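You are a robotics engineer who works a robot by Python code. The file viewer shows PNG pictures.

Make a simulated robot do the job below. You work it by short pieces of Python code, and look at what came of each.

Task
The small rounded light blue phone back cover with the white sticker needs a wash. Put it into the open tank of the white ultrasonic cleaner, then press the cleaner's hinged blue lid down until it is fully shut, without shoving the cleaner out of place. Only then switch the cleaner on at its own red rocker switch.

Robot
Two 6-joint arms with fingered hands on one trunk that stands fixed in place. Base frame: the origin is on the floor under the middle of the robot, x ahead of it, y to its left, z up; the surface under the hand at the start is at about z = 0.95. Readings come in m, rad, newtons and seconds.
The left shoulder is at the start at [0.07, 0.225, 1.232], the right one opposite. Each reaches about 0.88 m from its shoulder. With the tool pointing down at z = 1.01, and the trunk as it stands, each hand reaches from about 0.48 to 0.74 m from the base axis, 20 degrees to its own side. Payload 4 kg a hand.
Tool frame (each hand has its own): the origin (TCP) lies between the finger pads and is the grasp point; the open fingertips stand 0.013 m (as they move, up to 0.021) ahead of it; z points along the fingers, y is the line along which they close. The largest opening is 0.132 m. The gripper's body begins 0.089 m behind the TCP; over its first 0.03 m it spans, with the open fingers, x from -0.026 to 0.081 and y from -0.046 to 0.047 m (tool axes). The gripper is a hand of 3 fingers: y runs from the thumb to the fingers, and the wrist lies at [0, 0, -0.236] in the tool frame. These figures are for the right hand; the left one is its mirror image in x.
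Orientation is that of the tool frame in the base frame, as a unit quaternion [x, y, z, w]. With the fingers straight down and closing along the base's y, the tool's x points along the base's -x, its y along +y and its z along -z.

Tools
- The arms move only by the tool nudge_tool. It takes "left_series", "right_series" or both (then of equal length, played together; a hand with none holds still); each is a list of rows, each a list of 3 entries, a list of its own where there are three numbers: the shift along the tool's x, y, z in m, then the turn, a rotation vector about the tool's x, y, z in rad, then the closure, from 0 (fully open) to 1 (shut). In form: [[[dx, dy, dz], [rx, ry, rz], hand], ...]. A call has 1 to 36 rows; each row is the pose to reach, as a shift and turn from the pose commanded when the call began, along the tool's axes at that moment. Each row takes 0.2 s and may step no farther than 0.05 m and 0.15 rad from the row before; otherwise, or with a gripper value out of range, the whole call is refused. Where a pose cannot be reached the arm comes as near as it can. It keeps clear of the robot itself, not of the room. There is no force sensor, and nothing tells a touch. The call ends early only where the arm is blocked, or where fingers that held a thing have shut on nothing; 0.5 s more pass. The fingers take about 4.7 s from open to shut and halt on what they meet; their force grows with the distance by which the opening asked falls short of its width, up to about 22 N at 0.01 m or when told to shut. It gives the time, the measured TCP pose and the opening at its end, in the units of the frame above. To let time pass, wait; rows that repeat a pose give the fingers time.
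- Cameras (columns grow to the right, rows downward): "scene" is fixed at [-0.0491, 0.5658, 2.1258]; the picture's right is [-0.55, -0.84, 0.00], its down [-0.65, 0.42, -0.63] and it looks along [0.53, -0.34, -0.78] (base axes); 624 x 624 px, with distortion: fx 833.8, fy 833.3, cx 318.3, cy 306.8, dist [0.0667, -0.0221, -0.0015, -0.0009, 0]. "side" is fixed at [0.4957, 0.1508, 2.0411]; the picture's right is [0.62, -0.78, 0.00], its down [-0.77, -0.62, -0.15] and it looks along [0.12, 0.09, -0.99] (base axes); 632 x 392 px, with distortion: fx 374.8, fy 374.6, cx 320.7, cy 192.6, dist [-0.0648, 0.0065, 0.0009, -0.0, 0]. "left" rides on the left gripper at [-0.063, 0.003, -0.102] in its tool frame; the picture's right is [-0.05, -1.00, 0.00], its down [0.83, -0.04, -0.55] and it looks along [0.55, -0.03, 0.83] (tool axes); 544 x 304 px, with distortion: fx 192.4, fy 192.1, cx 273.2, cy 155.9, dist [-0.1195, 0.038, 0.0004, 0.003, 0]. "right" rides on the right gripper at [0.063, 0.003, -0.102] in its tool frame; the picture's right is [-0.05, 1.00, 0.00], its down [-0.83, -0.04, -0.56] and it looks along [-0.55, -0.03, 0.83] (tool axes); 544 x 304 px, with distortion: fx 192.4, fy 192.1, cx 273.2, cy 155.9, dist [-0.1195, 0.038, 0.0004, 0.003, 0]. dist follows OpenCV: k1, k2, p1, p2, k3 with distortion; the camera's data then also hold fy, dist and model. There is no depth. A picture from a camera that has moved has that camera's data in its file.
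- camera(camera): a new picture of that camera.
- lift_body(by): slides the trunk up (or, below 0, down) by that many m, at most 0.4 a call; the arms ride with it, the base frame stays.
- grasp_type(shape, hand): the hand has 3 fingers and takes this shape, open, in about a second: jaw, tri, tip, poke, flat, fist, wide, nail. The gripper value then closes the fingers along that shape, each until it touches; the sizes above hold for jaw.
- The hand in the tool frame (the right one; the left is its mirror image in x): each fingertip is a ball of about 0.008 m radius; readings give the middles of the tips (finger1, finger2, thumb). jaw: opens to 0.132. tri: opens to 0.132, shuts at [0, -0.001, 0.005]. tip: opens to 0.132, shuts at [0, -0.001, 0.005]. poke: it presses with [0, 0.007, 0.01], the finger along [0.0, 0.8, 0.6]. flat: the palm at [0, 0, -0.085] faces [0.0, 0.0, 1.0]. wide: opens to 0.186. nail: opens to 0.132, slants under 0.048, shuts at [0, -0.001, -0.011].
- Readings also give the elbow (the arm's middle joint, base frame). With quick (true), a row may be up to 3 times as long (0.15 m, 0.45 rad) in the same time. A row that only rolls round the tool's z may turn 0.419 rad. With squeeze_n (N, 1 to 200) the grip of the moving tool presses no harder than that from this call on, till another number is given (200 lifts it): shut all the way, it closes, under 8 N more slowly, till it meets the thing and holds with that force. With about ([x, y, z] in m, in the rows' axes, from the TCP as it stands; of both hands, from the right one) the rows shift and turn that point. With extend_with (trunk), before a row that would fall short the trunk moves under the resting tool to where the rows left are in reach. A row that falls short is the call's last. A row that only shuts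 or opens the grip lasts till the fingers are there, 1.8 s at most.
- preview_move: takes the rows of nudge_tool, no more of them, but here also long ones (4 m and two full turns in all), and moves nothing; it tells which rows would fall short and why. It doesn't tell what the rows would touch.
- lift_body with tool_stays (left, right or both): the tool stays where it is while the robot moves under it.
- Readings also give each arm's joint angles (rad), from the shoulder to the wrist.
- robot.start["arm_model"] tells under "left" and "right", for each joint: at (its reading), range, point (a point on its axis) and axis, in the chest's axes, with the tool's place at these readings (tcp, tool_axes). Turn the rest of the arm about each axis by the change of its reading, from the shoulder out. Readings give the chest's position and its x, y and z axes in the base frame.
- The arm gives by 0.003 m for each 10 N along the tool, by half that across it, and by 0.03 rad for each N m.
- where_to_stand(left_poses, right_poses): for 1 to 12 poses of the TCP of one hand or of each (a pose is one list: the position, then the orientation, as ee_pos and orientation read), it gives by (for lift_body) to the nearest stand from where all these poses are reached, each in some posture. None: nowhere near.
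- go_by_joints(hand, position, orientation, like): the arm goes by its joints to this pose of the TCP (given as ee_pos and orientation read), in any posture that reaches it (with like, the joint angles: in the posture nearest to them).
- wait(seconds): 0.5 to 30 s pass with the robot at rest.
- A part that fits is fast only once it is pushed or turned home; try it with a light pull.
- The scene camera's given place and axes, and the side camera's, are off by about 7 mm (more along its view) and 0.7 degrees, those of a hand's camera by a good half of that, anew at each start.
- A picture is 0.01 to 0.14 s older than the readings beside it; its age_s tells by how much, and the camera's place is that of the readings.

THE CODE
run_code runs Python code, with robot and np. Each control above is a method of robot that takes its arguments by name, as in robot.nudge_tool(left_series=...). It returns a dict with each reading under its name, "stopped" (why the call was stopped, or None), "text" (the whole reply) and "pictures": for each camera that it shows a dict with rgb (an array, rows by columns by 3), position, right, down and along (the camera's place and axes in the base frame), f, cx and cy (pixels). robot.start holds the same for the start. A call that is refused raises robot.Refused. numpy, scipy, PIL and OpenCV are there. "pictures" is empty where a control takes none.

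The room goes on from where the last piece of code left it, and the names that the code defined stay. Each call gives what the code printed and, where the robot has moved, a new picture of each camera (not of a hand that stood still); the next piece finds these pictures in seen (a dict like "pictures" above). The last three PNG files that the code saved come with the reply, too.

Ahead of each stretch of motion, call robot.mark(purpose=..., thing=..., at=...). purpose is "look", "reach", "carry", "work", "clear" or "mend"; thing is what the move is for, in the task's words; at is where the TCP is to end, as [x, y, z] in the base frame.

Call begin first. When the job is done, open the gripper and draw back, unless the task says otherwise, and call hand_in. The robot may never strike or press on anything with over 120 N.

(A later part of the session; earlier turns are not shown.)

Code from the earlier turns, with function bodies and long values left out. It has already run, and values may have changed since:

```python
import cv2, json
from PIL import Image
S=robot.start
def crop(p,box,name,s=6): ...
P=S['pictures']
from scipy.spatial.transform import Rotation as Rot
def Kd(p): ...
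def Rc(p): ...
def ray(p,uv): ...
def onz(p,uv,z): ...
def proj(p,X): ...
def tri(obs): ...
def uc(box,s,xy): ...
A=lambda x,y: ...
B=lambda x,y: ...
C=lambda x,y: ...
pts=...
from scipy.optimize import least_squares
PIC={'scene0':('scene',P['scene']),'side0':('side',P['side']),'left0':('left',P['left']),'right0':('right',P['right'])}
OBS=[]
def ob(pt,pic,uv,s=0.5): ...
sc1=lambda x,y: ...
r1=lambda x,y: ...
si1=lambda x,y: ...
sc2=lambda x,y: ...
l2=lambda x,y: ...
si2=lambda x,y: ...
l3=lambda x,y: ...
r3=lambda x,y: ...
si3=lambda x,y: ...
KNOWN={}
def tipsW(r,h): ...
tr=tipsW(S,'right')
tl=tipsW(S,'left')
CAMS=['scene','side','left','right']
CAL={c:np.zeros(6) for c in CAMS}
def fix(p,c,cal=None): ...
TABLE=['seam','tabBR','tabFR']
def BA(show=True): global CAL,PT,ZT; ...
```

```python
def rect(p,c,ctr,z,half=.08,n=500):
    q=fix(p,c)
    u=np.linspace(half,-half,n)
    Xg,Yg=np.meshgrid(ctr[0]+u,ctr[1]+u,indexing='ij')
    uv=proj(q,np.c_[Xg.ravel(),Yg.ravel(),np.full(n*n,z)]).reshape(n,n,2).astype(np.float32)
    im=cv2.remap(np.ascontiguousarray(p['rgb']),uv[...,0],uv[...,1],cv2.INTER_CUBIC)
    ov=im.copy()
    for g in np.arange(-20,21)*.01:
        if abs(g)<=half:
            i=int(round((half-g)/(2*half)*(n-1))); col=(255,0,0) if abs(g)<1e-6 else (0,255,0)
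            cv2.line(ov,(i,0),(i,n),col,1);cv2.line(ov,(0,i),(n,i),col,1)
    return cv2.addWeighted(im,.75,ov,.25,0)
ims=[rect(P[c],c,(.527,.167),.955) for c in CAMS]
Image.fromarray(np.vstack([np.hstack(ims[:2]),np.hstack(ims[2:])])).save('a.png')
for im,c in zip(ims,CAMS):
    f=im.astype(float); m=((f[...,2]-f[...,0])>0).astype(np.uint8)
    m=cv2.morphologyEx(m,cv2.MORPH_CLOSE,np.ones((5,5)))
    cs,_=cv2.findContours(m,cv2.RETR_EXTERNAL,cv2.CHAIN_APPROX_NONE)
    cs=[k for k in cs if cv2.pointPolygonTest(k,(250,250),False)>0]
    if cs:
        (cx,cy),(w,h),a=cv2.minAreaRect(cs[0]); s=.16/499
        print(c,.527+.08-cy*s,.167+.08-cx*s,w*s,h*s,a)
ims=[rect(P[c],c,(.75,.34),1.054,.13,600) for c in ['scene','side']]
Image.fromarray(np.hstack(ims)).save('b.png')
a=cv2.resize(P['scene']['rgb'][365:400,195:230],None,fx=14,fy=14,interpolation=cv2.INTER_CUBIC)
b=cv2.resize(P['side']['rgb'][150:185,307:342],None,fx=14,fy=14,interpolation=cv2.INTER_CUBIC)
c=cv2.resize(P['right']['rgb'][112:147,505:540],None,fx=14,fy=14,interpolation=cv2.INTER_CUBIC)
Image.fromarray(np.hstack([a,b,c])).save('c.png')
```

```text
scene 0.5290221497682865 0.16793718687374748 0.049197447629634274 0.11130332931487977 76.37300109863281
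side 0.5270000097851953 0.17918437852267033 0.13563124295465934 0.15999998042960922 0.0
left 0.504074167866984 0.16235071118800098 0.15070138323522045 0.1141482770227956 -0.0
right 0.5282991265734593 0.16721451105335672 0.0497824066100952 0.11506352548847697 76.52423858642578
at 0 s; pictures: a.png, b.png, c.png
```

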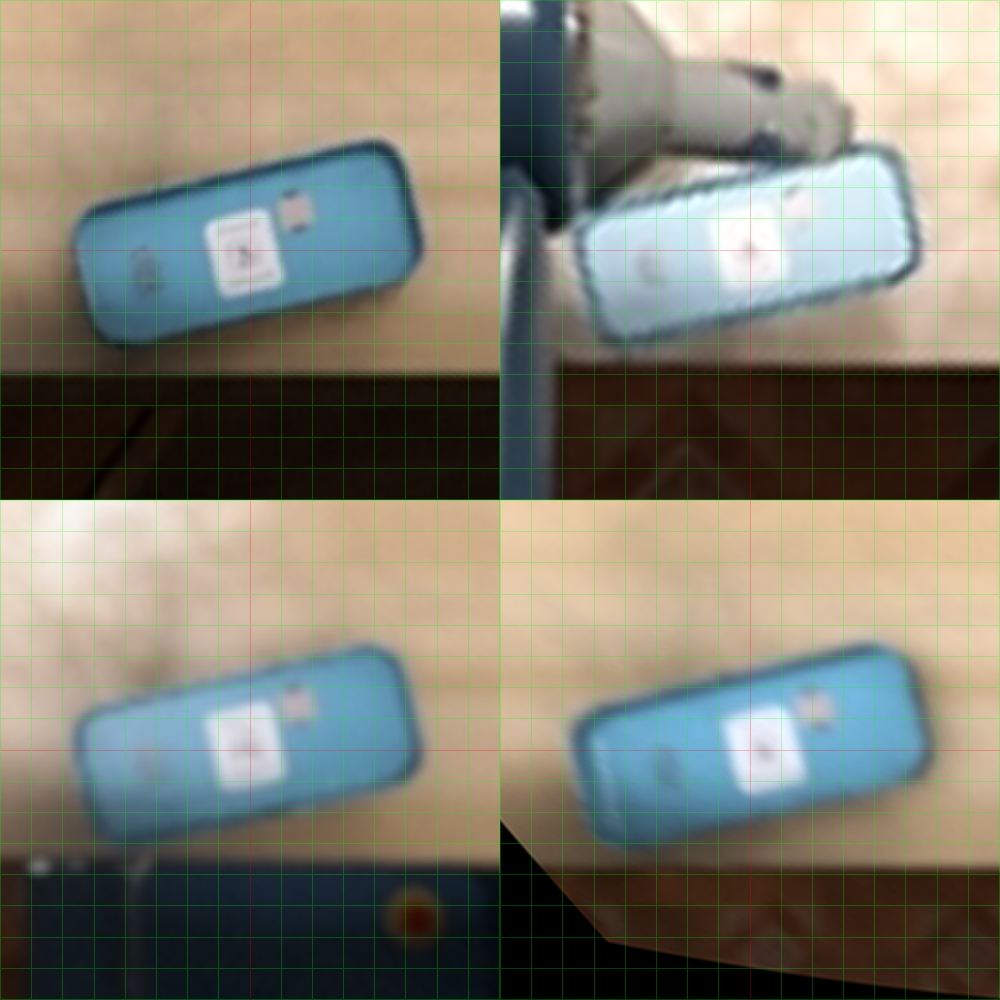

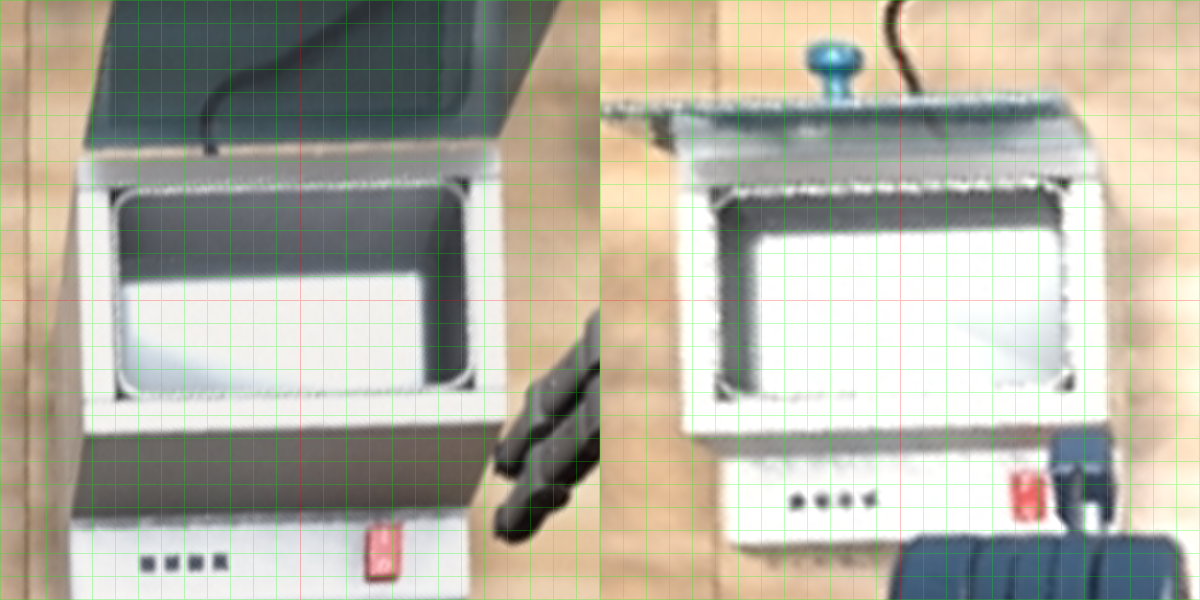

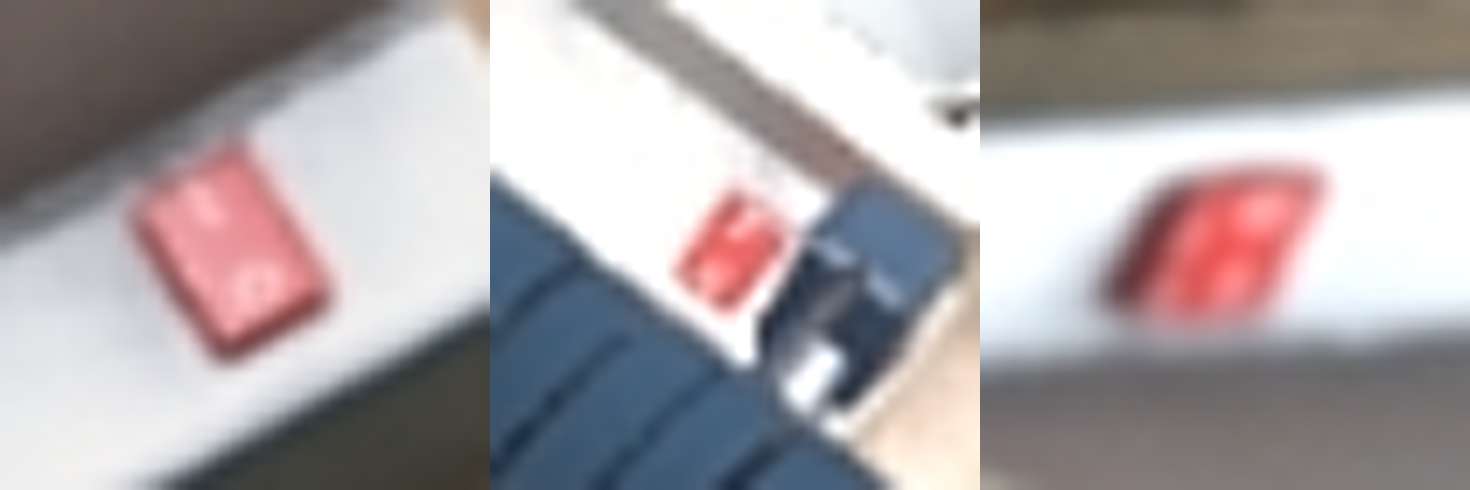

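```python
from scipy.spatial.transform import Slerp
def ori(yaw,tilt,roll=0):
    # tool x heading = yaw (deg), z down then tilted forward by tilt, then rolled about tool z
    R0=Rot.from_matrix(np.array([[1,0,0],[0,-1,0],[0,0,-1.]]))
    return Rot.from_euler('z',yaw,degrees=True)*Rot.from_euler('y',-tilt,degrees=True)*R0*Rot.from_euler('z',roll,degrees=True)
CMD=[np.array(S['left_ee_pos'],float),Rot.from_quat(S['left_orientation']),0.0]
def torows(poses):
    p0,R0,_=CMD
    return [[R0.inv().apply(np.array(p)-p0).tolist(),(R0.inv()*R).as_rotvec().tolist(),float(g)] for p,R,g in poses]
def prev(poses):
    r=robot.preview_move(left_series=torows(poses)); print(r['text']); return r
Rg=ori(13.6,0)
for t in (12,16,20,24):
    print('tilt',t)
    prev([((.5285,.1675,1.03),Rg,0),((.5285,.1675,.966),Rg,0),((.56,.2,1.09),Rg,0),((.745,.3425,1.09),ori(2,t),0),((.762,.3425,1.025),ori(2,t),0)])
    print(robot.where_to_stand(left_poses=[[.762,.3425,1.025]+ori(2,t).as_quat().tolist()])['text'])
```

```text
tilt 12
left hand would fall short: row 5 (row 5: the arm is stretched; short by 0.046 m and 0.0 rad; no clear posture reaches the last pose from here; it does with the tool turned by [0.017, -0.262, 0.0] rad about the base axes; with extend_with the robot looks for a place from which the rows are in reach)
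left fingertips at the last pose, as now bent (base frame): [[0.752, 0.268, 1.019], [0.776, 0.268, 1.024], [0.759, 0.417, 1.022]]
by: None
tilt 16
every row is in reach
left fingertips at the last pose, as now bent (base frame): [[0.753, 0.268, 1.018], [0.776, 0.268, 1.025], [0.759, 0.417, 1.023]]
by: None
tilt 20
every row is in reach
left fingertips at the last pose, as now bent (base frame): [[0.753, 0.268, 1.018], [0.776, 0.268, 1.026], [0.759, 0.417, 1.023]]
by: None
tilt 24
every row is in reach
left fingertips at the last pose, as now bent (base frame): [[0.754, 0.268, 1.017], [0.776, 0.268, 1.027], [0.759, 0.417, 1.023]]
by: 0.0
at 0 s; pictures: scene, side
```

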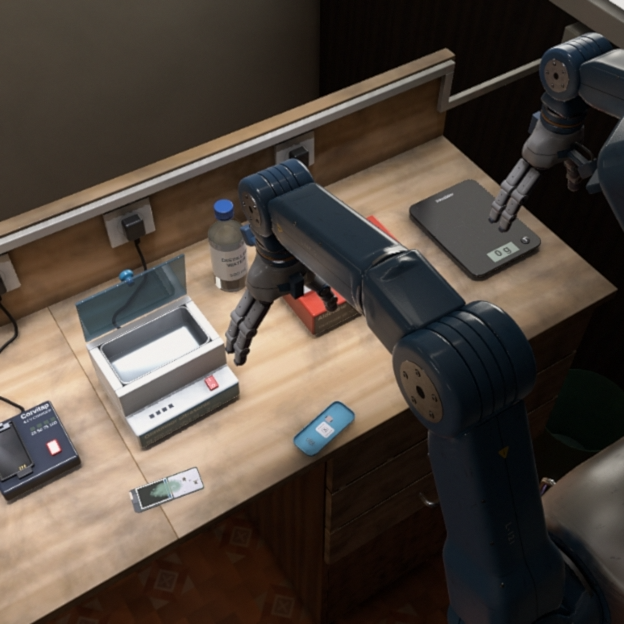

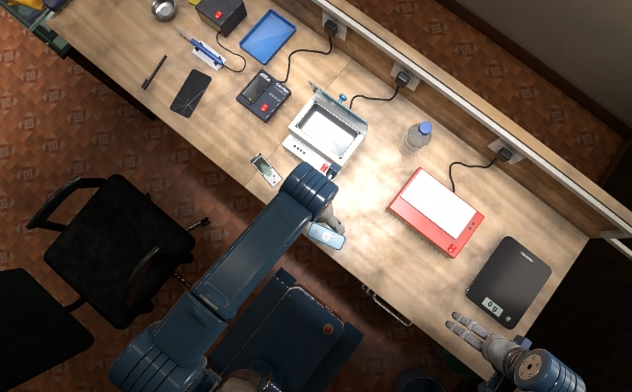

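```python
from scipy.interpolate import PchipInterpolator
def path(wps,n,ease=True,ts=None):
    # smooth path from the commanded pose through waypoints (p,R,g)
    W=[tuple(CMD)]+list(wps); R0=CMD[1]
    V=np.array([np.r_[np.array(p,float),(R0.inv()*R).as_rotvec(),g] for p,R,g in W])
    if ts is None:
        d=np.linalg.norm(np.diff(V[:,:3],axis=0),axis=1)+.15*np.linalg.norm(np.diff(V[:,3:6],axis=0),axis=1)+1e-4
        t=np.r_[0,np.cumsum(d)]/d.sum()
    else: t=np.r_[0,ts]
    s=np.arange(1,n+1)/n
    if ease: s=.35*s+.65*(.5-.5*np.cos(np.pi*s))
    Y=PchipInterpolator(t,V)(s)
    return [(y[:3],R0*Rot.from_rotvec(y[3:6]),float(np.clip(y[6],0,1))) for y in Y]
def go(poses,**kw):
    global last
    r=robot.nudge_tool(left_series=torows(poses),**kw); last=r
    CMD[:]=[np.array(poses[-1][0],float),poses[-1][1],poses[-1][2]]
    print('stopped:',r['stopped']); 
    print('\n'.join(l for l in r['text'].split('\n') if not l.startswith('right')))
    print('err',np.array(r['left_ee_pos'])-CMD[0],(Rot.from_quat(r['left_orientation'])*CMD[1].inv()).as_rotvec())
    print('tips',tipsW(r,'left'))
    return r
ps=path([((.5285,.1675,1.01),Rg,0)],27)
rv=np.array([r[1] for r in torows(ps)]);print(np.abs(np.diff(rv,axis=0)).max(),rv[-1])
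robot.mark(purpose='reach',thing='light blue phone back cover',at=[.5285,.1675,.966])
r=go(ps)
```

```text
0.14741018978659048 [0.     0.     2.9042]
stopped: None
time_s: 6.5
left_ee_pos: [0.5256, 0.166, 1.012]
left_orientation: [0.993, 0.118, 0.001, -0.001]
left_finger_gap: 0.1321
left_shape: jaw
left_fingertips: [[-0.0119, 0.074, 0.0055], [0.0117, 0.0733, 0.005], [-0.0001, -0.0743, 0.0042]]
left_joint angles: [2.55, -0.223, 0.0, 1.834, 0.279, -0.702, -1.421]
left_elbow: [0.271, 0.156, 1.4754]
left joints allow a turn about the tool's z of: [1.571, -4.363]
trunk travel left (down, up): [-0.765, 0.075]
chest position: [0.0234, -0.0003, 1.2311]
chest axes: [[0.9998, 0.0, -0.0191], [0.0, 1.0, 0.0001], [0.0191, -0.0001, 0.9998]]
err [-0.0029 -0.0015  0.002 ] [ 0.0022 -0.0017 -0.0008]
tips [[0.5314 0.0913 1.0063]
 [0.5542 0.0975 1.0069]
 [0.5081 0.2382 1.0079]]
at 6 s; pictures: scene, left, side
```

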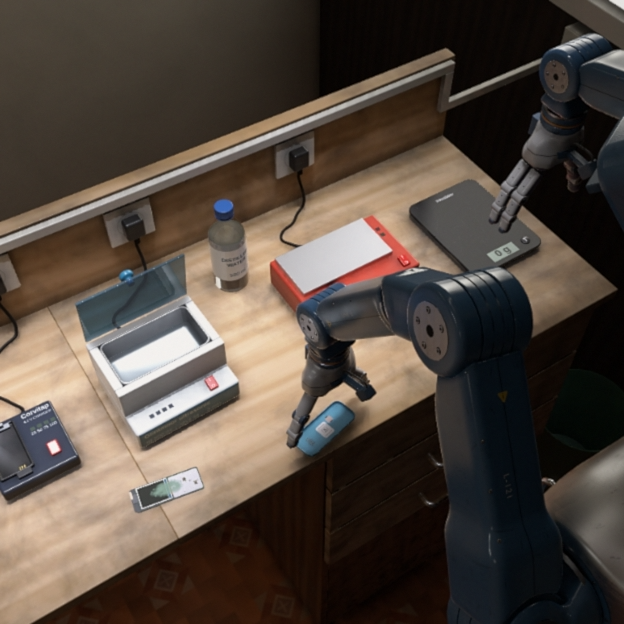

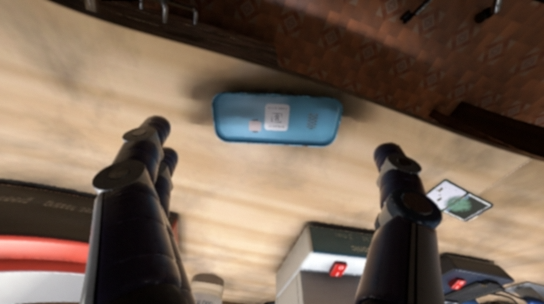

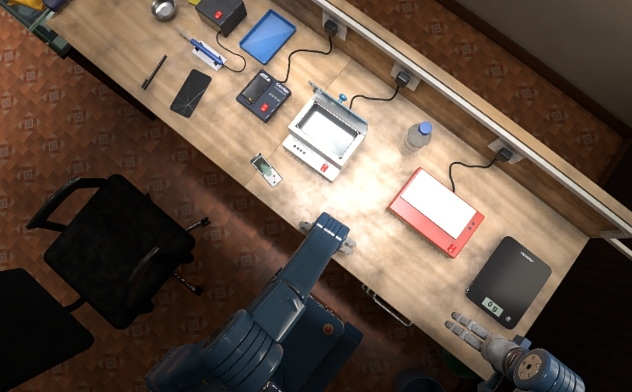

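```python
P1=dict(seen); R1=last
print(P1['left']['position'])
crop(P1['left'],(200,70,360,170),'a.png',7)
crop(P1['left'],(280,165,520,304),'b.png',5)
Image.fromarray(np.hstack([rect(P1['left'],'left',(.527,.167),z,n=600) for z in (.951,.957)])).save('c.png')
```

```text
[0.4658 0.1482 1.1136]
at 6 s; pictures: a.png, b.png, c.png
```

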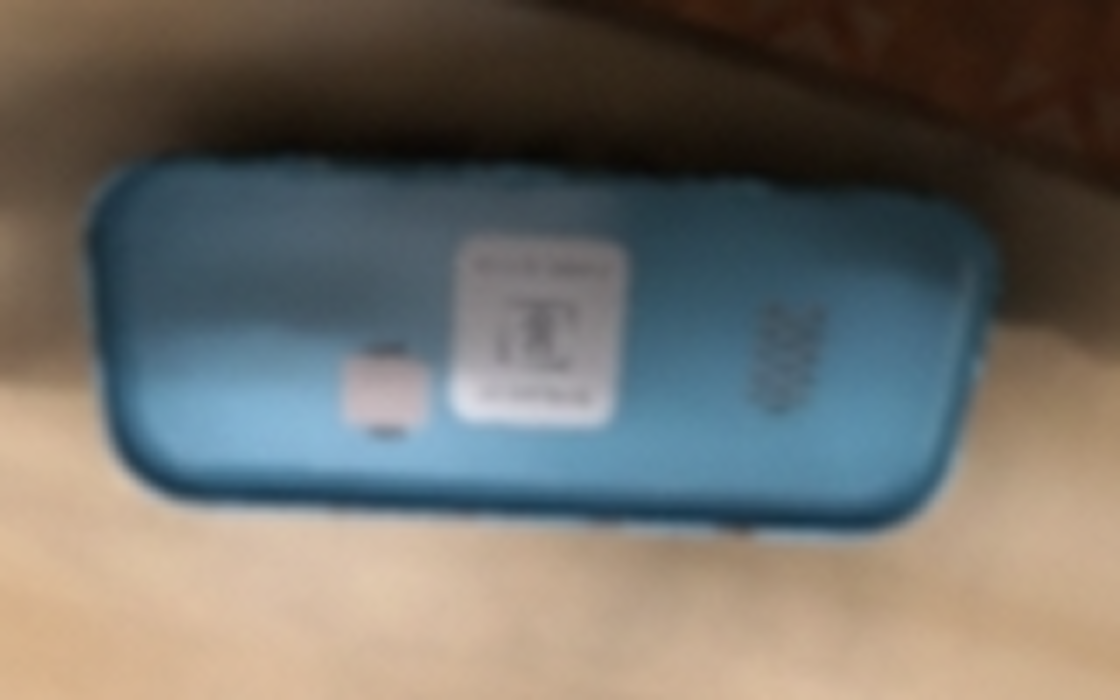

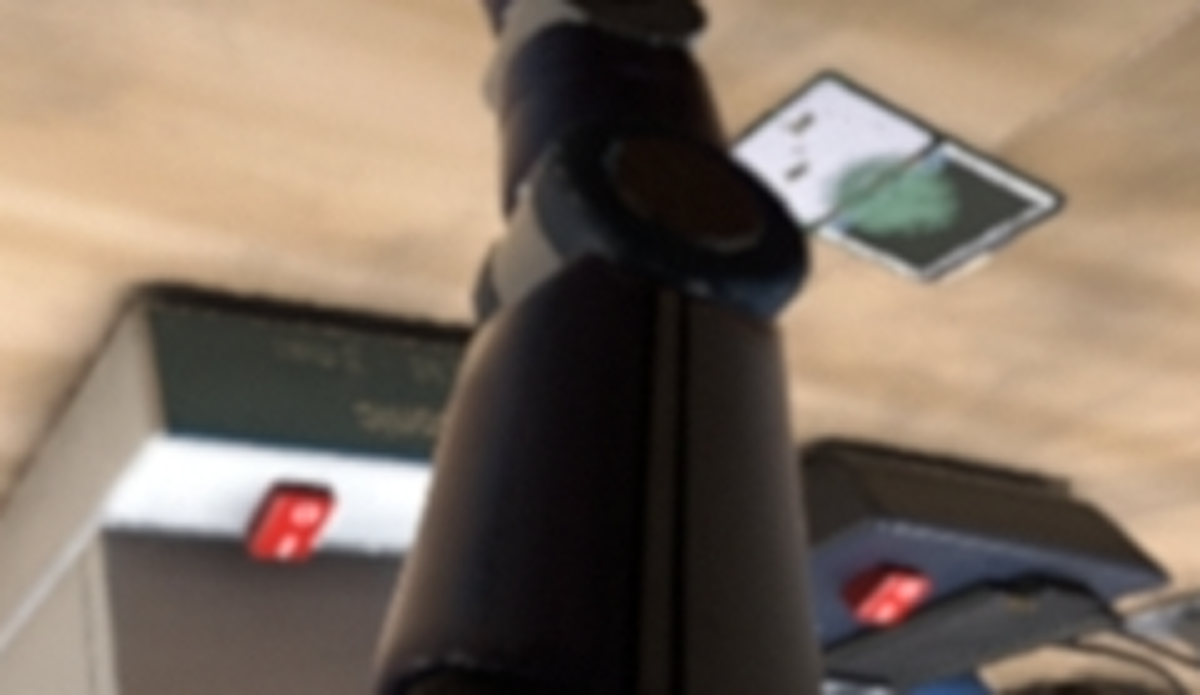

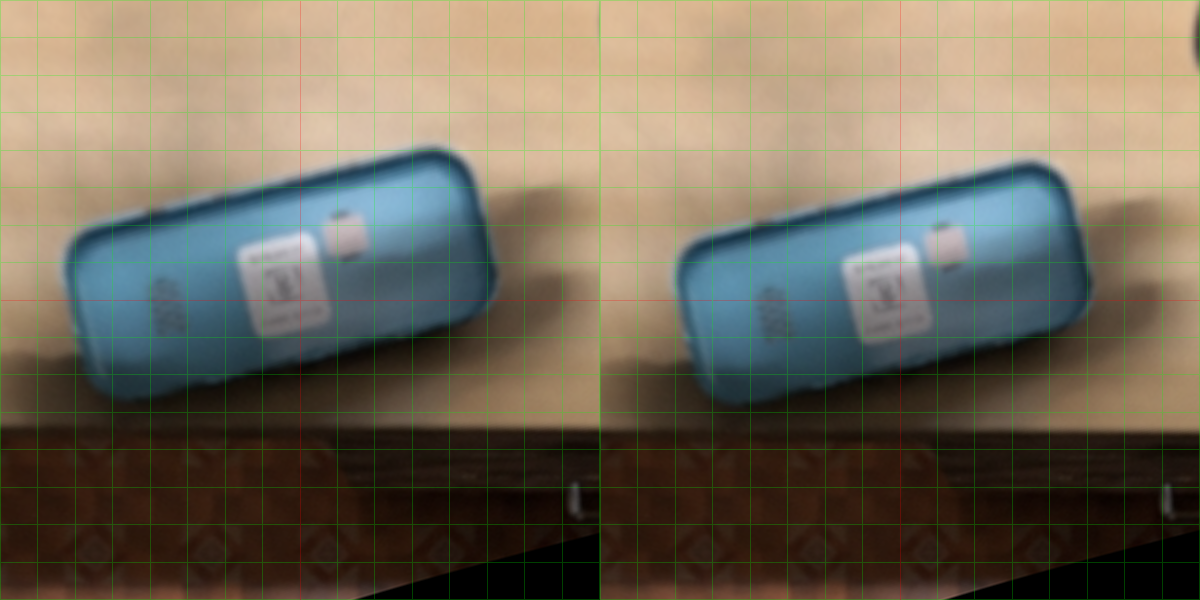

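```python
PIC['left1']=('left',P1['left']);PIC['side1']=('side',P1['side']);PIC['scene1']=('scene',P1['scene'])
a=lambda x,y:uc((200,70),7,(x,y)); b=lambda x,y:uc((280,165),5,(x,y))
ob('sticker','left1',a(538,334),.4);ob('st2','left1',a(386,391),.4)
ob('dot1','left1',b(796,171));ob('dot2','left1',b(801,124));ob('switch','left1',b(299,528),1)
ob('panelFR','left1',b(162,434),.8);ob('panelFR','scene0',A(893,710),.7);ob('panelFR','right0',r3(372,560),.8)
BA()
crop(P1['left'],(100,100,200,200),'a.png',8)
crop(P1['left'],(350,120,450,220),'b.png',8)
print(proj(fix(P1['left'],'left'),tipsW(R1,'left')), proj(fix(P1['scene'],'scene'),tipsW(R1,'left')),proj(fix(P1['side'],'side'),tipsW(R1,'left')))
def mark_pts(p,c,X,box,s,rad=None):
    x0,y0,x1,y1=box
    im=cv2.resize(np.ascontiguousarray(p['rgb'][y0:y1,x0:x1]),None,fx=s,fy=s,interpolation=cv2.INTER_CUBIC)
    q=fix(p,c)
    for Xi in X:
        if rad:
            v=Xi-q['position'];v/=np.linalg.norm(v);e1=np.cross(v,[1,0,0.1]);e1/=np.linalg.norm(e1);e2=np.cross(v,e1)
            t=np.linspace(0,2*np.pi,40);U=proj(q,Xi+rad*(np.outer(np.cos(t),e1)+np.outer(np.sin(t),e2)))
            cv2.polylines(im,[np.round((U-[x0,y0]+.5)*s-.5).astype(np.int32)],True,(0,255,0),1)
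        u=(proj(q,Xi)[0]-[x0,y0]+.5)*s-.5
        cv2.drawMarker(im,(int(round(u[0])),int(round(u[1]))),(255,255,0),cv2.MARKER_CROSS,8,1)
    return im
T=tipsW(R1,'left')
Image.fromarray(mark_pts(P1['left'],'left',T,(110,80,430,200),4,.008)).save('a.png')
Image.fromarray(mark_pts(P1['scene'],'scene',T,(270,380,380,480),8,.008)).save('b.png')
Image.fromarray(mark_pts(P1['side'],'side',T,(285,200,375,270),10,.008)).save('c.png')
```

```text
cost 19.565291849912192 table 0.9471243435915672
scene [ 0.006   0.0003  0.0013  0.0004  0.0003 -0.0057]
side [-0.0012 -0.0003  0.0001  0.0015 -0.0062  0.0006]
left [-0.0015 -0.0017  0.0037 -0.0006  0.0004  0.0014]
right [ 0.0002  0.0011 -0.0025 -0.001  -0.      0.0037]
T [ 0.6651 -0.3767  0.9677]
d1 [ 0.6767 -0.2903  0.968 ]
d2 [ 0.6775 -0.3525  0.9661]
d3 [ 0.6531 -0.353   0.9651]
d4 [ 0.6521 -0.2902  0.9666]
dot1 [0.5733 0.4002 0.951 ]
dot2 [0.5591 0.3877 0.9512]
hp1 [ 0.7925 -0.1299  1.0097]
hp2 [ 0.8079 -0.1304  1.0094]
knob [0.8174 0.346  1.1621]
led1 [0.6735 0.3993 0.9977]
led4 [0.6751 0.3655 0.997 ]
lidTL [0.7924 0.4341 1.175 ]
lidTR [0.7978 0.2558 1.1743]
logo [ 0.8418 -0.3215  0.9658]
panelFL [0.6558 0.4307 0.9917]
panelFR [0.661  0.2518 0.9905]
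seam [0.4929 0.4497 0.9471]
st2 [0.5423 0.1523 0.9507]
sticker [0.5289 0.1688 0.9511]
switch [0.6751 0.2926 1.0034]
tabBR [ 1.0119 -0.4529  0.9472]
tabFR [ 0.4918 -0.4512  0.947 ]
tankBL [0.7972 0.4219 1.0579]
tankBR [0.8035 0.267  1.0559]
tankFL [0.7087 0.4205 1.0547]
tankFR [0.714 0.265 1.054]
topFL [0.6944 0.4335 1.054 ]
topFR [0.6996 0.2516 1.0526]
[('rf2', 'scene0', array([ 0.7, -1.1])), ('lf1', 'scene0', array([1.3, 0.9])), ('lf2', 'scene0', array([1.5, 0.7]))]
[[154.7381 123.957 ]
 [165.0126 156.5236]
 [388.7036 151.5089]] [[364.5469 387.7248]
 [353.3435 379.3328]
 [294.1924 441.4136]] [[348.706  252.4421]
 [352.0493 244.435 ]
 [301.4386 225.5729]]
at 6 s; pictures: a.png, b.png, c.png
```

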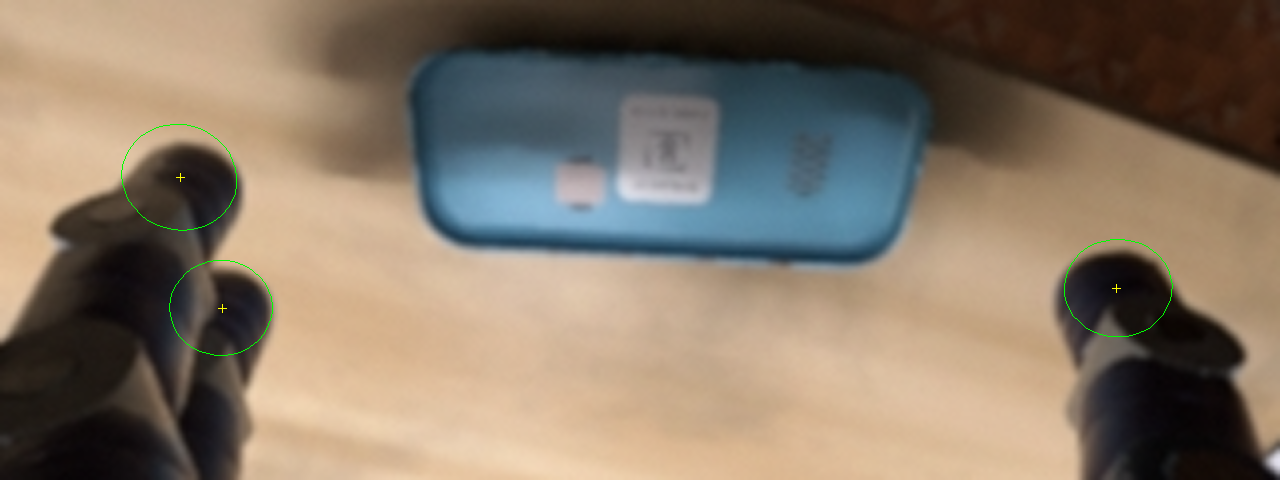

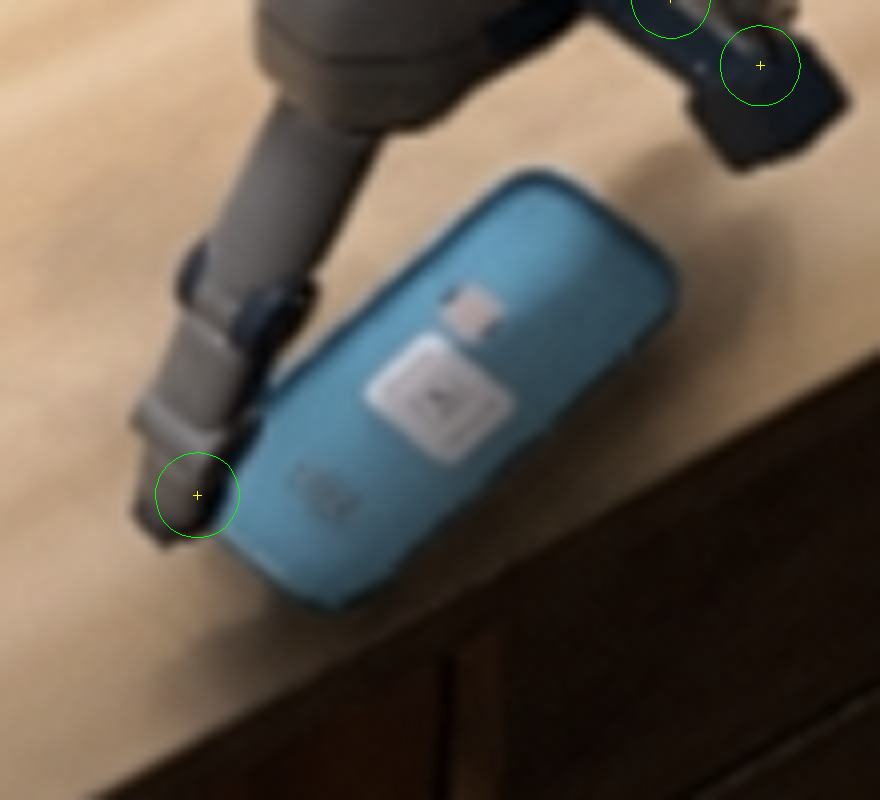

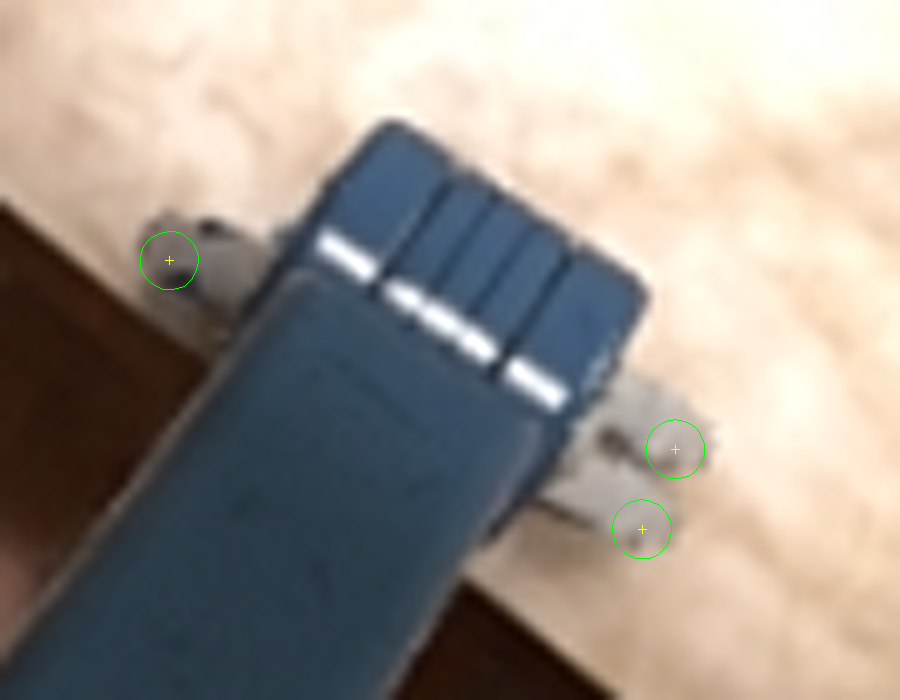

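```python
TIPOBS=[]  # (picture, cam, X, uv, sigma) rigid to the hand camera
a=lambda x,y:uc((110,80),4,(x,y))
for X,uv in zip(T,[a(186,194),a(222,317),a(1108,300)]): TIPOBS.append((P1['left'],'left',X,uv,1.5))
KNOWN['lt1']=T[2]; ob('lt1','scene1',B(176,500),1.5)
def BA(show=True,only=None):
    global PT,CAL,ZT,PN
    names=sorted({o[0] for o in OBS if o[0] not in KNOWN})
    X0=[tri([(fix(PIC[o[1]][1],PIC[o[1]][0]),o[2]) for o in OBS if o[0]==n])[0] for n in names]
    hp=[k for k in PIC if PIC[k][0] in('left','right')]
    x0=np.r_[np.concatenate([CAL[c] for c in CAMS]),0.95,np.zeros(6*len(hp)),np.ravel(X0)]
    n0=25+6*len(hp)
    def un(x):
        cal={c:x[6*i:6*i+6] for i,c in enumerate(CAMS)}
        X=dict(zip(names,x[n0:].reshape(-1,3)));X.update(KNOWN);return cal,X
    def f(x,det=False):
        cal,X=un(x); r=[];D=[]
        for k,(c,p) in PIC.items():
            oo=[o for o in OBS if o[1]==k]
            if not oo: continue
            cc=dict(cal)
            if k in hp: i=hp.index(k); cc[c]=cal[c]+x[25+6*i:31+6*i]
            q=fix(p,c,cc)
            e=proj(q,[X[o[0]] for o in oo])-np.array([o[2] for o in oo])
            r.append((e/np.array([o[3] for o in oo])[:,None]).ravel())
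            D+= [(o[0],k,ee) for o,ee in zip(oo,e)]
        for p,c,Xk,uv,sg in TIPOBS:
            e=proj(fix(p,c,cal),Xk)[0]-uv; r.append(e/sg); D.append(('tip',c,e))
        if det: return D
        for c in CAMS:
            s=1 if c in('scene','side') else .55
            r.append(cal[c]/(s*np.array([.004,.004,.007,.007,.007,.007])))
        r.append((x[25:n0].reshape(-1,6)/np.array([.001]*3+[.002]*3)).ravel())
        r.append([(X[n][2]-x[24])/.0007 for n in TABLE]); r.append([(x[24]-.95)/.006])
        return np.concatenate(r)
    s=least_squares(f,x0,loss='soft_l1',f_scale=2,x_scale=.005)
    CAL,PT=un(s.x);ZT=s.x[24];PN={k:s.x[25+6*i:31+6*i] for i,k in enumerate(hp)}
    if show:
        print('cost',s.cost,'table',ZT)
        for c in CAMS: print(c,CAL[c])
        for k in hp: print(k,'pose noise (base)',Rc(PIC[k][1])@PN[k][:3])
        for n in (only or names): print(n,PT[n])
        print([(a,b,np.round(e,1)) for a,b,e in f(s.x,True) if np.linalg.norm(e)>1])
BA(only=['sticker','st2','seam','dot1','switch','topFR'])
def cam(k):
    c,p=PIC[k]; cc=dict(CAL)
    if k in PN: cc[c]=CAL[c]+PN[k]
    return fix(p,c,cc)
a=lambda x,y:uc((200,70),7,(x,y))
for z in (.954,.956,.958):
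    E=[onz(cam('left1'),a(*uv),z) for uv in [(92,340),(980,375),(300,158),(780,183),(300,515),(780,538)]]
    el=Rg.inv().apply(np.array(E)-PT['sticker'])
    print(z,el[:2,1],el[2:,0])
    E=[onz(cam('left0'),l3(*uv),z) for uv in [(729,340),(220,410),(560,247),(370,277),(570,473),(380,498)]]
    el=Rg.inv().apply(np.array(E)-PT['sticker']); print(' l0',el[:2,1],el[2:,0])
    E=[onz(cam('right0'),r3(*uv),z) for uv in [(105,250),(470,170)]]
    el=Rg.inv().apply(np.array(E)-PT['sticker']); print(' r0',el[:2,1])
```

```text
cost 23.0985658376416 table 0.9472734369195575
scene [ 0.0055 -0.0002  0.0019 -0.0002  0.0011 -0.0067]
side [-0.0011 -0.0006  0.0005  0.0003 -0.0063  0.0002]
left [-0.0013 -0.0035  0.0029 -0.0032  0.0004  0.0012]
right [-0.0002  0.0007 -0.0025 -0.0007 -0.      0.003 ]
left0 pose noise (base) [-0.0013 -0.0004 -0.    ]
right0 pose noise (base) [ 0.     -0.      0.0002]
left1 pose noise (base) [ 0.0005 -0.0006 -0.0002]
sticker [0.5281 0.1682 0.9508]
st2 [0.5415 0.1516 0.9505]
seam [0.4921 0.449  0.9472]
dot1 [0.5725 0.3996 0.951 ]
switch [0.6744 0.292  1.0033]
topFR [0.6989 0.2511 1.0523]
[('rf2', 'scene0', array([ 0.5, -1.1])), ('lf1', 'scene0', array([0.9, 0.7])), ('lf2', 'scene0', array([1.1, 0.6])), ('lt1', 'scene1', array([ 2.1, -0.8])), ('tip', 'left', array([-1. , -1.5])), ('tip', 'left', array([ 1. , -0.8]))]
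0.954 [ 0.0557 -0.056 ] [-0.0219 -0.0217  0.026   0.0265]
 l0 [ 0.0551 -0.0552] [ 0.0246  0.0256 -0.0237 -0.0218]
 r0 [ 0.0588 -0.0594]
0.956 [ 0.0551 -0.0552] [-0.0225 -0.0223  0.0248  0.0253]
 l0 [ 0.0546 -0.0551] [ 0.025   0.0259 -0.0231 -0.0212]
 r0 [ 0.0604 -0.0572]
0.958 [ 0.0545 -0.0544] [-0.0231 -0.0228  0.0236  0.0241]
 l0 [ 0.0541 -0.055 ] [ 0.0253  0.0263 -0.0225 -0.0206]
 r0 [ 0.062 -0.055]
at 6 s; pictures: none, as the robot has not moved
```

```python
CMD[0]=CMD[0]+np.array([-.0018,-.0012,.0015])
ps=path([((.529,.1685,.9665),Rg,.09)],6)
r=go(ps)
```

```text
stopped: None
time_s: 7.9
left_ee_pos: [0.53, 0.1684, 0.9678]
left_orientation: [0.993, 0.118, 0.0, -0.001]
left_finger_gap: 0.1207
left_shape: jaw
left_fingertips: [[-0.0123, 0.0686, 0.0048], [0.0116, 0.0686, 0.0044], [-0.0004, -0.069, 0.0044]]
left_joint angles: [2.438, -0.209, 0.0, 1.819, 0.271, -0.607, -1.419]
left_elbow: [0.2975, 0.1583, 1.4534]
left joints allow a turn about the tool's z of: [1.571, -4.363]
trunk travel left (down, up): [-0.765, 0.075]
chest position: [0.0237, -0.0002, 1.2311]
chest axes: [[0.9998, 0.0, -0.0193], [0.0, 1.0, 0.0], [0.0193, 0.0, 0.9998]]
err [ 0.001  -0.0001  0.0013] [ 0.002   0.0002 -0.0008]
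tips [[0.5341 0.0988 0.9629]
 [0.5574 0.1044 0.9633]
 [0.5134 0.2354 0.9635]]
at 8 s; pictures: scene, left, side
```

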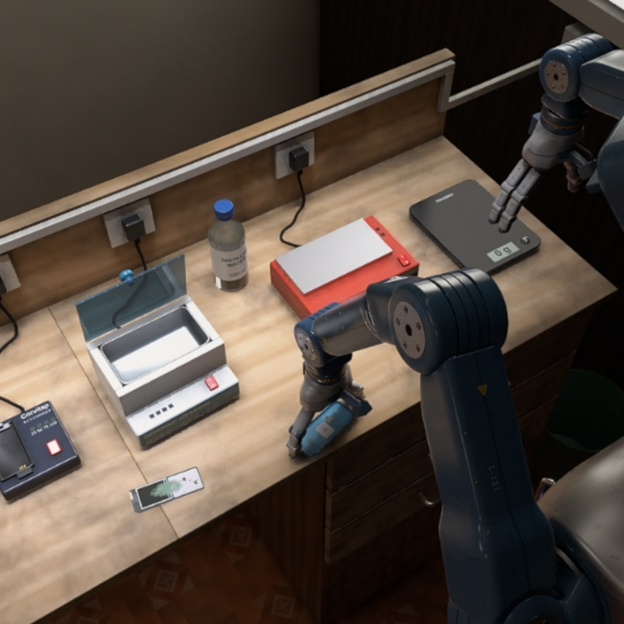

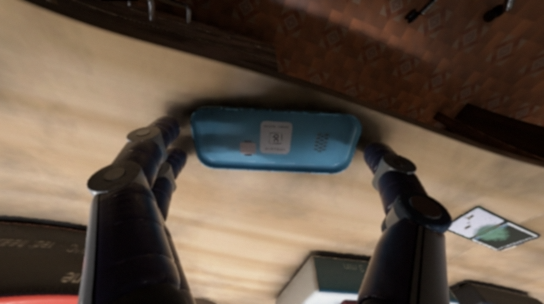

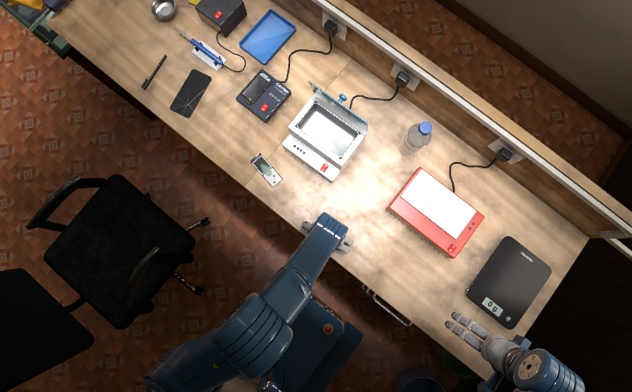

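```python
P2=dict(seen);R2=last;T2=tipsW(R2,'left')
Image.fromarray(mark_pts(P2['left'],'left',T2,(70,80,470,304),3,.008)).save('a.png')
crop(P2['left'],(180,90,380,190),'b.png',6)
crop(P2['left'],(424,184,544,304),'c.png',6)
```

```text
at 8 s; pictures: a.png, b.png, c.png
```

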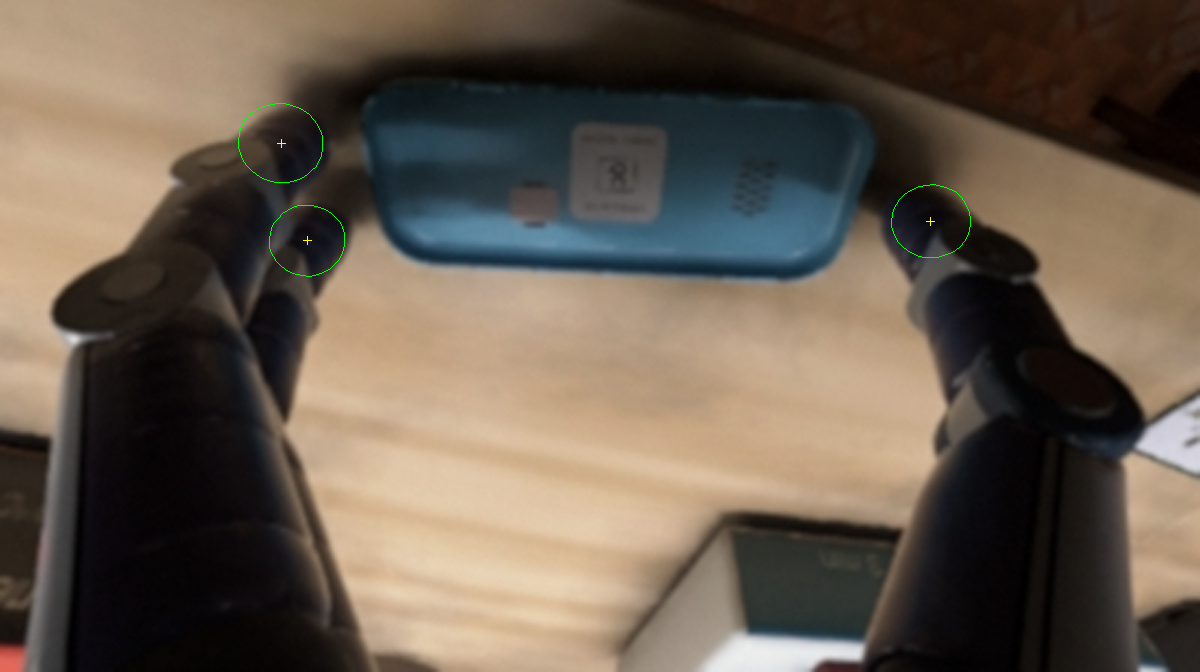

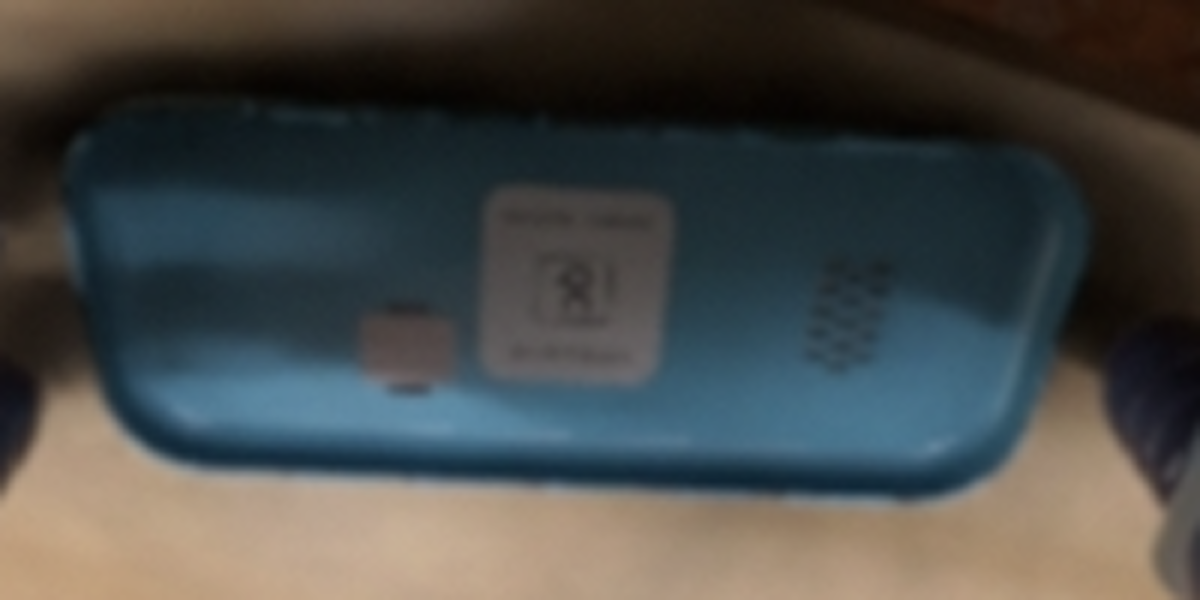

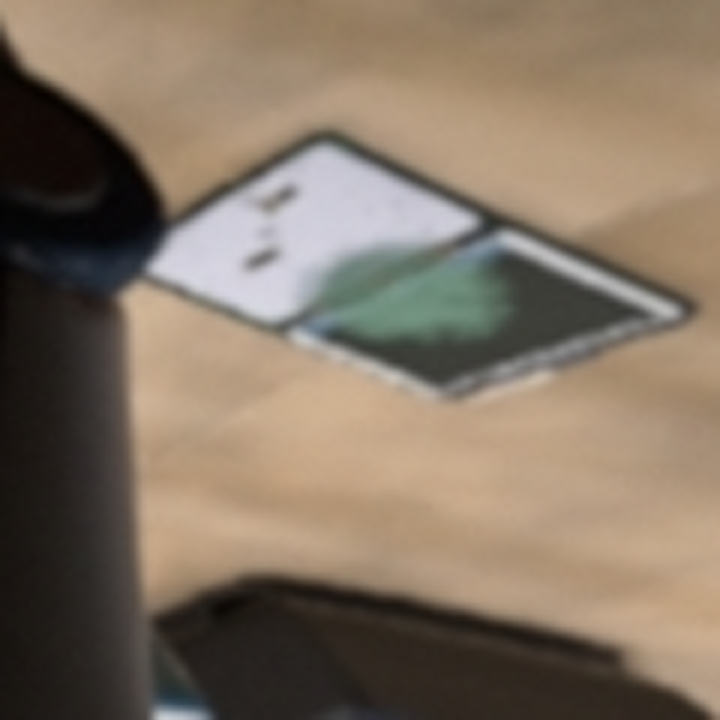

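```python
PIC['left2']=('left',P2['left'])
b=lambda x,y:uc((180,90),6,(x,y)); c=lambda x,y:uc((424,184),6,(x,y)); a=lambda x,y:uc((70,80),3,(x,y))
ob('sticker','left2',b(574,290),.4);ob('st2','left2',b(408,349),.4);ob('dot1','left2',c(260,259));ob('dot2','left2',c(277,199));ob('panelFR','left2',a(748,632),1)
BA(only=['sticker','st2','seam','dot1','switch','topFR'])
def toolray(p,r,uv):
    o,v=ray(fix(p,'left'),uv);R=Rot.from_quat(r['left_orientation'])
    return R.inv().apply(o-np.array(r['left_ee_pos'])),R.inv().apply(v)
def ontool(p,r,uv,ax,val):
    o,v=toolray(p,r,uv);return o+v*(val-o[ax])/v[ax]
print('finger joints',ontool(P2['left'],R2,a(210,161),0,-.0215),ontool(P2['left'],R2,a(130,288),0,-.0225))
print('thumb joints',ontool(P2['left'],R2,a(995,250),0,-.0105),ontool(P2['left'],R2,a(1072,392),0,-.0115))
for z in (.956,.958):
    E=[onz(cam('left2'),b(*uv),z) for uv in [(80,280),(1062,320),(400,114),(800,136),(400,478),(800,501)]]
    el=Rg.inv().apply(np.array(E)-CMD[0]);print(z,el[:2,1],el[2:,0])
```

```text
cost 25.05969845957609 table 0.9469141038227379
scene [ 0.0057 -0.0001  0.0015 -0.0001  0.0008 -0.0063]
side [-0.0012 -0.0005  0.0004  0.0007 -0.0062  0.0004]
left [-0.0014 -0.0036  0.0027 -0.0029  0.0007  0.0014]
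right [-0.0002  0.0007 -0.0023 -0.001   0.0001  0.0032]
left0 pose noise (base) [-0.0012 -0.0003 -0.0001]
right0 pose noise (base) [ 0.     -0.0001  0.0002]
left1 pose noise (base) [ 0.0008 -0.0004 -0.0005]
left2 pose noise (base) [-0.0005 -0.0005  0.0004]
sticker [0.5284 0.1683 0.9506]
st2 [0.5417 0.1518 0.9502]
seam [0.4924 0.4493 0.9469]
dot1 [0.573  0.3998 0.9506]
switch [0.6747 0.2922 1.0031]
topFR [0.6992 0.2512 1.0522]
[('rf2', 'scene0', array([ 0.5, -1.1])), ('lf1', 'scene0', array([1. , 0.8])), ('lf2', 'scene0', array([1.3, 0.6])), ('lt1', 'scene1', array([ 2.3, -0.8])), ('panelFR', 'left2', array([-1.3, -0.2])), ('tip', 'left', array([-0.8, -1.4])), ('tip', 'left', array([ 0.9, -0.7]))]
finger joints [-0.0215  0.0658 -0.0206] [-0.0225  0.0559 -0.0525]
thumb joints [-0.0105 -0.0655 -0.0205] [-0.0115 -0.0569 -0.0531]
0.956 [ 0.0548 -0.0546] [-0.0227 -0.0224  0.0232  0.0245]
0.958 [ 0.0539 -0.0536] [-0.0235 -0.0231  0.0217  0.0229]
at 8 s; pictures: none, as the robot has not moved
```

```python
robot.mark(purpose='reach',thing='light blue phone back cover',at=[.529,.1685,.960])
pg=np.array([.529,.1685,.9597])
r=go([(pg+[0,0,.002],Rg,.09),(pg,Rg,.10),(pg,Rg,1.0)],squeeze_n=8)
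```

```text
stopped: None
time_s: 9.2
left_ee_pos: [0.5298, 0.1686, 0.9651]
left_orientation: [0.993, 0.118, 0.002, 0.0]
left_finger_gap: 0.1168
left_shape: jaw
left_fingertips: [[-0.0121, 0.0644, 0.0058], [0.0122, 0.0639, 0.0069], [-0.0002, -0.0618, 0.0054]]
left_joint angles: [2.431, -0.208, 0.0, 1.819, 0.272, -0.595, -1.421]
left_elbow: [0.2995, 0.1572, 1.4525]
left joints allow a turn about the tool's z of: [1.571, -4.363]
trunk travel left (down, up): [-0.765, 0.075]
chest position: [0.0227, -0.0015, 1.2316]
chest axes: [[0.9998, 0.0, -0.0182], [0.0, 1.0, 0.0002], [0.0182, -0.0002, 0.9998]]
err [0.0008 0.0001 0.0054] [ 0.0005 -0.004  -0.0008]
tips [[0.5332 0.1032 0.9593]
 [0.5567 0.1093 0.9583]
 [0.5151 0.2286 0.9597]]
at 9 s; pictures: scene, left, side
```

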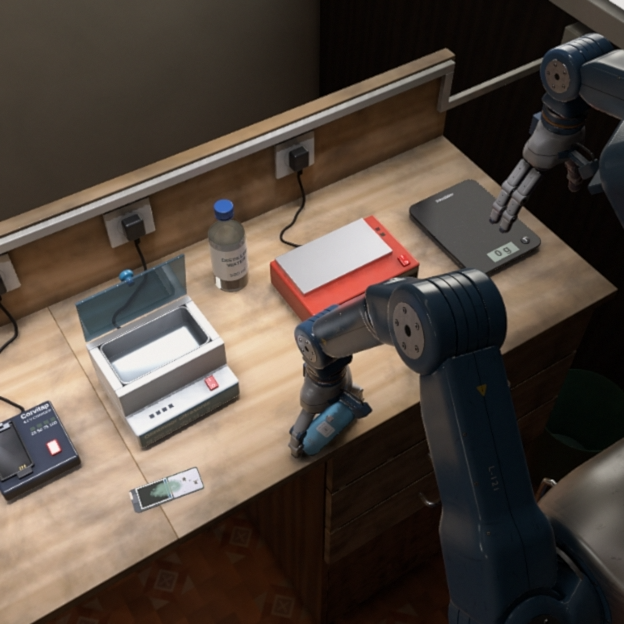

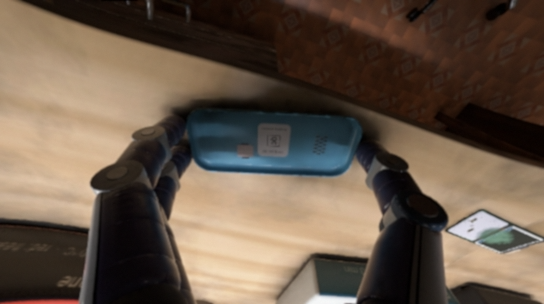

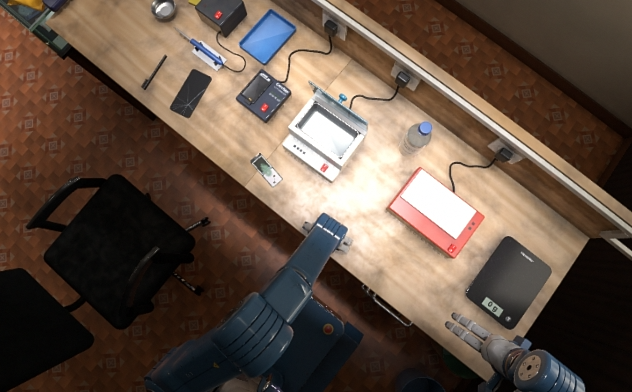

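```python
P3=dict(seen)
robot.mark(purpose='carry',thing='light blue phone back cover',at=[.762,.343,1.03])
r=go([(pg+[0,0,dz],Rg,1.0) for dz in (.003,.005,.008,.014,.022,.032,.042)])
```

```text
stopped: None
time_s: 11.1
left_ee_pos: [0.5282, 0.1692, 1.0015]
left_orientation: [0.993, 0.118, 0.001, -0.001]
left_finger_gap: 0.1086
left_shape: jaw
left_fingertips: [[-0.0115, 0.0622, 0.0066], [0.0116, 0.0619, 0.0053], [-0.0003, -0.0618, 0.0053]]
left_joint angles: [2.525, -0.209, 0.0, 1.829, 0.264, -0.681, -1.415]
left_elbow: [0.2749, 0.1567, 1.473]
left joints allow a turn about the tool's z of: [1.571, -4.363]
trunk travel left (down, up): [-0.765, 0.075]
chest position: [0.0233, 0.0002, 1.2324]
chest axes: [[0.9998, 0.0, -0.0192], [0.0, 1.0, 0.0], [0.0192, 0.0, 0.9998]]
err [-0.0008  0.0007 -0.0002] [ 0.0022 -0.0017 -0.0008]
tips [[0.5316 0.1061 0.9948]
 [0.554  0.1118 0.9961]
 [0.5134 0.2292 0.9963]]
at 11 s; pictures: scene, left, side
```

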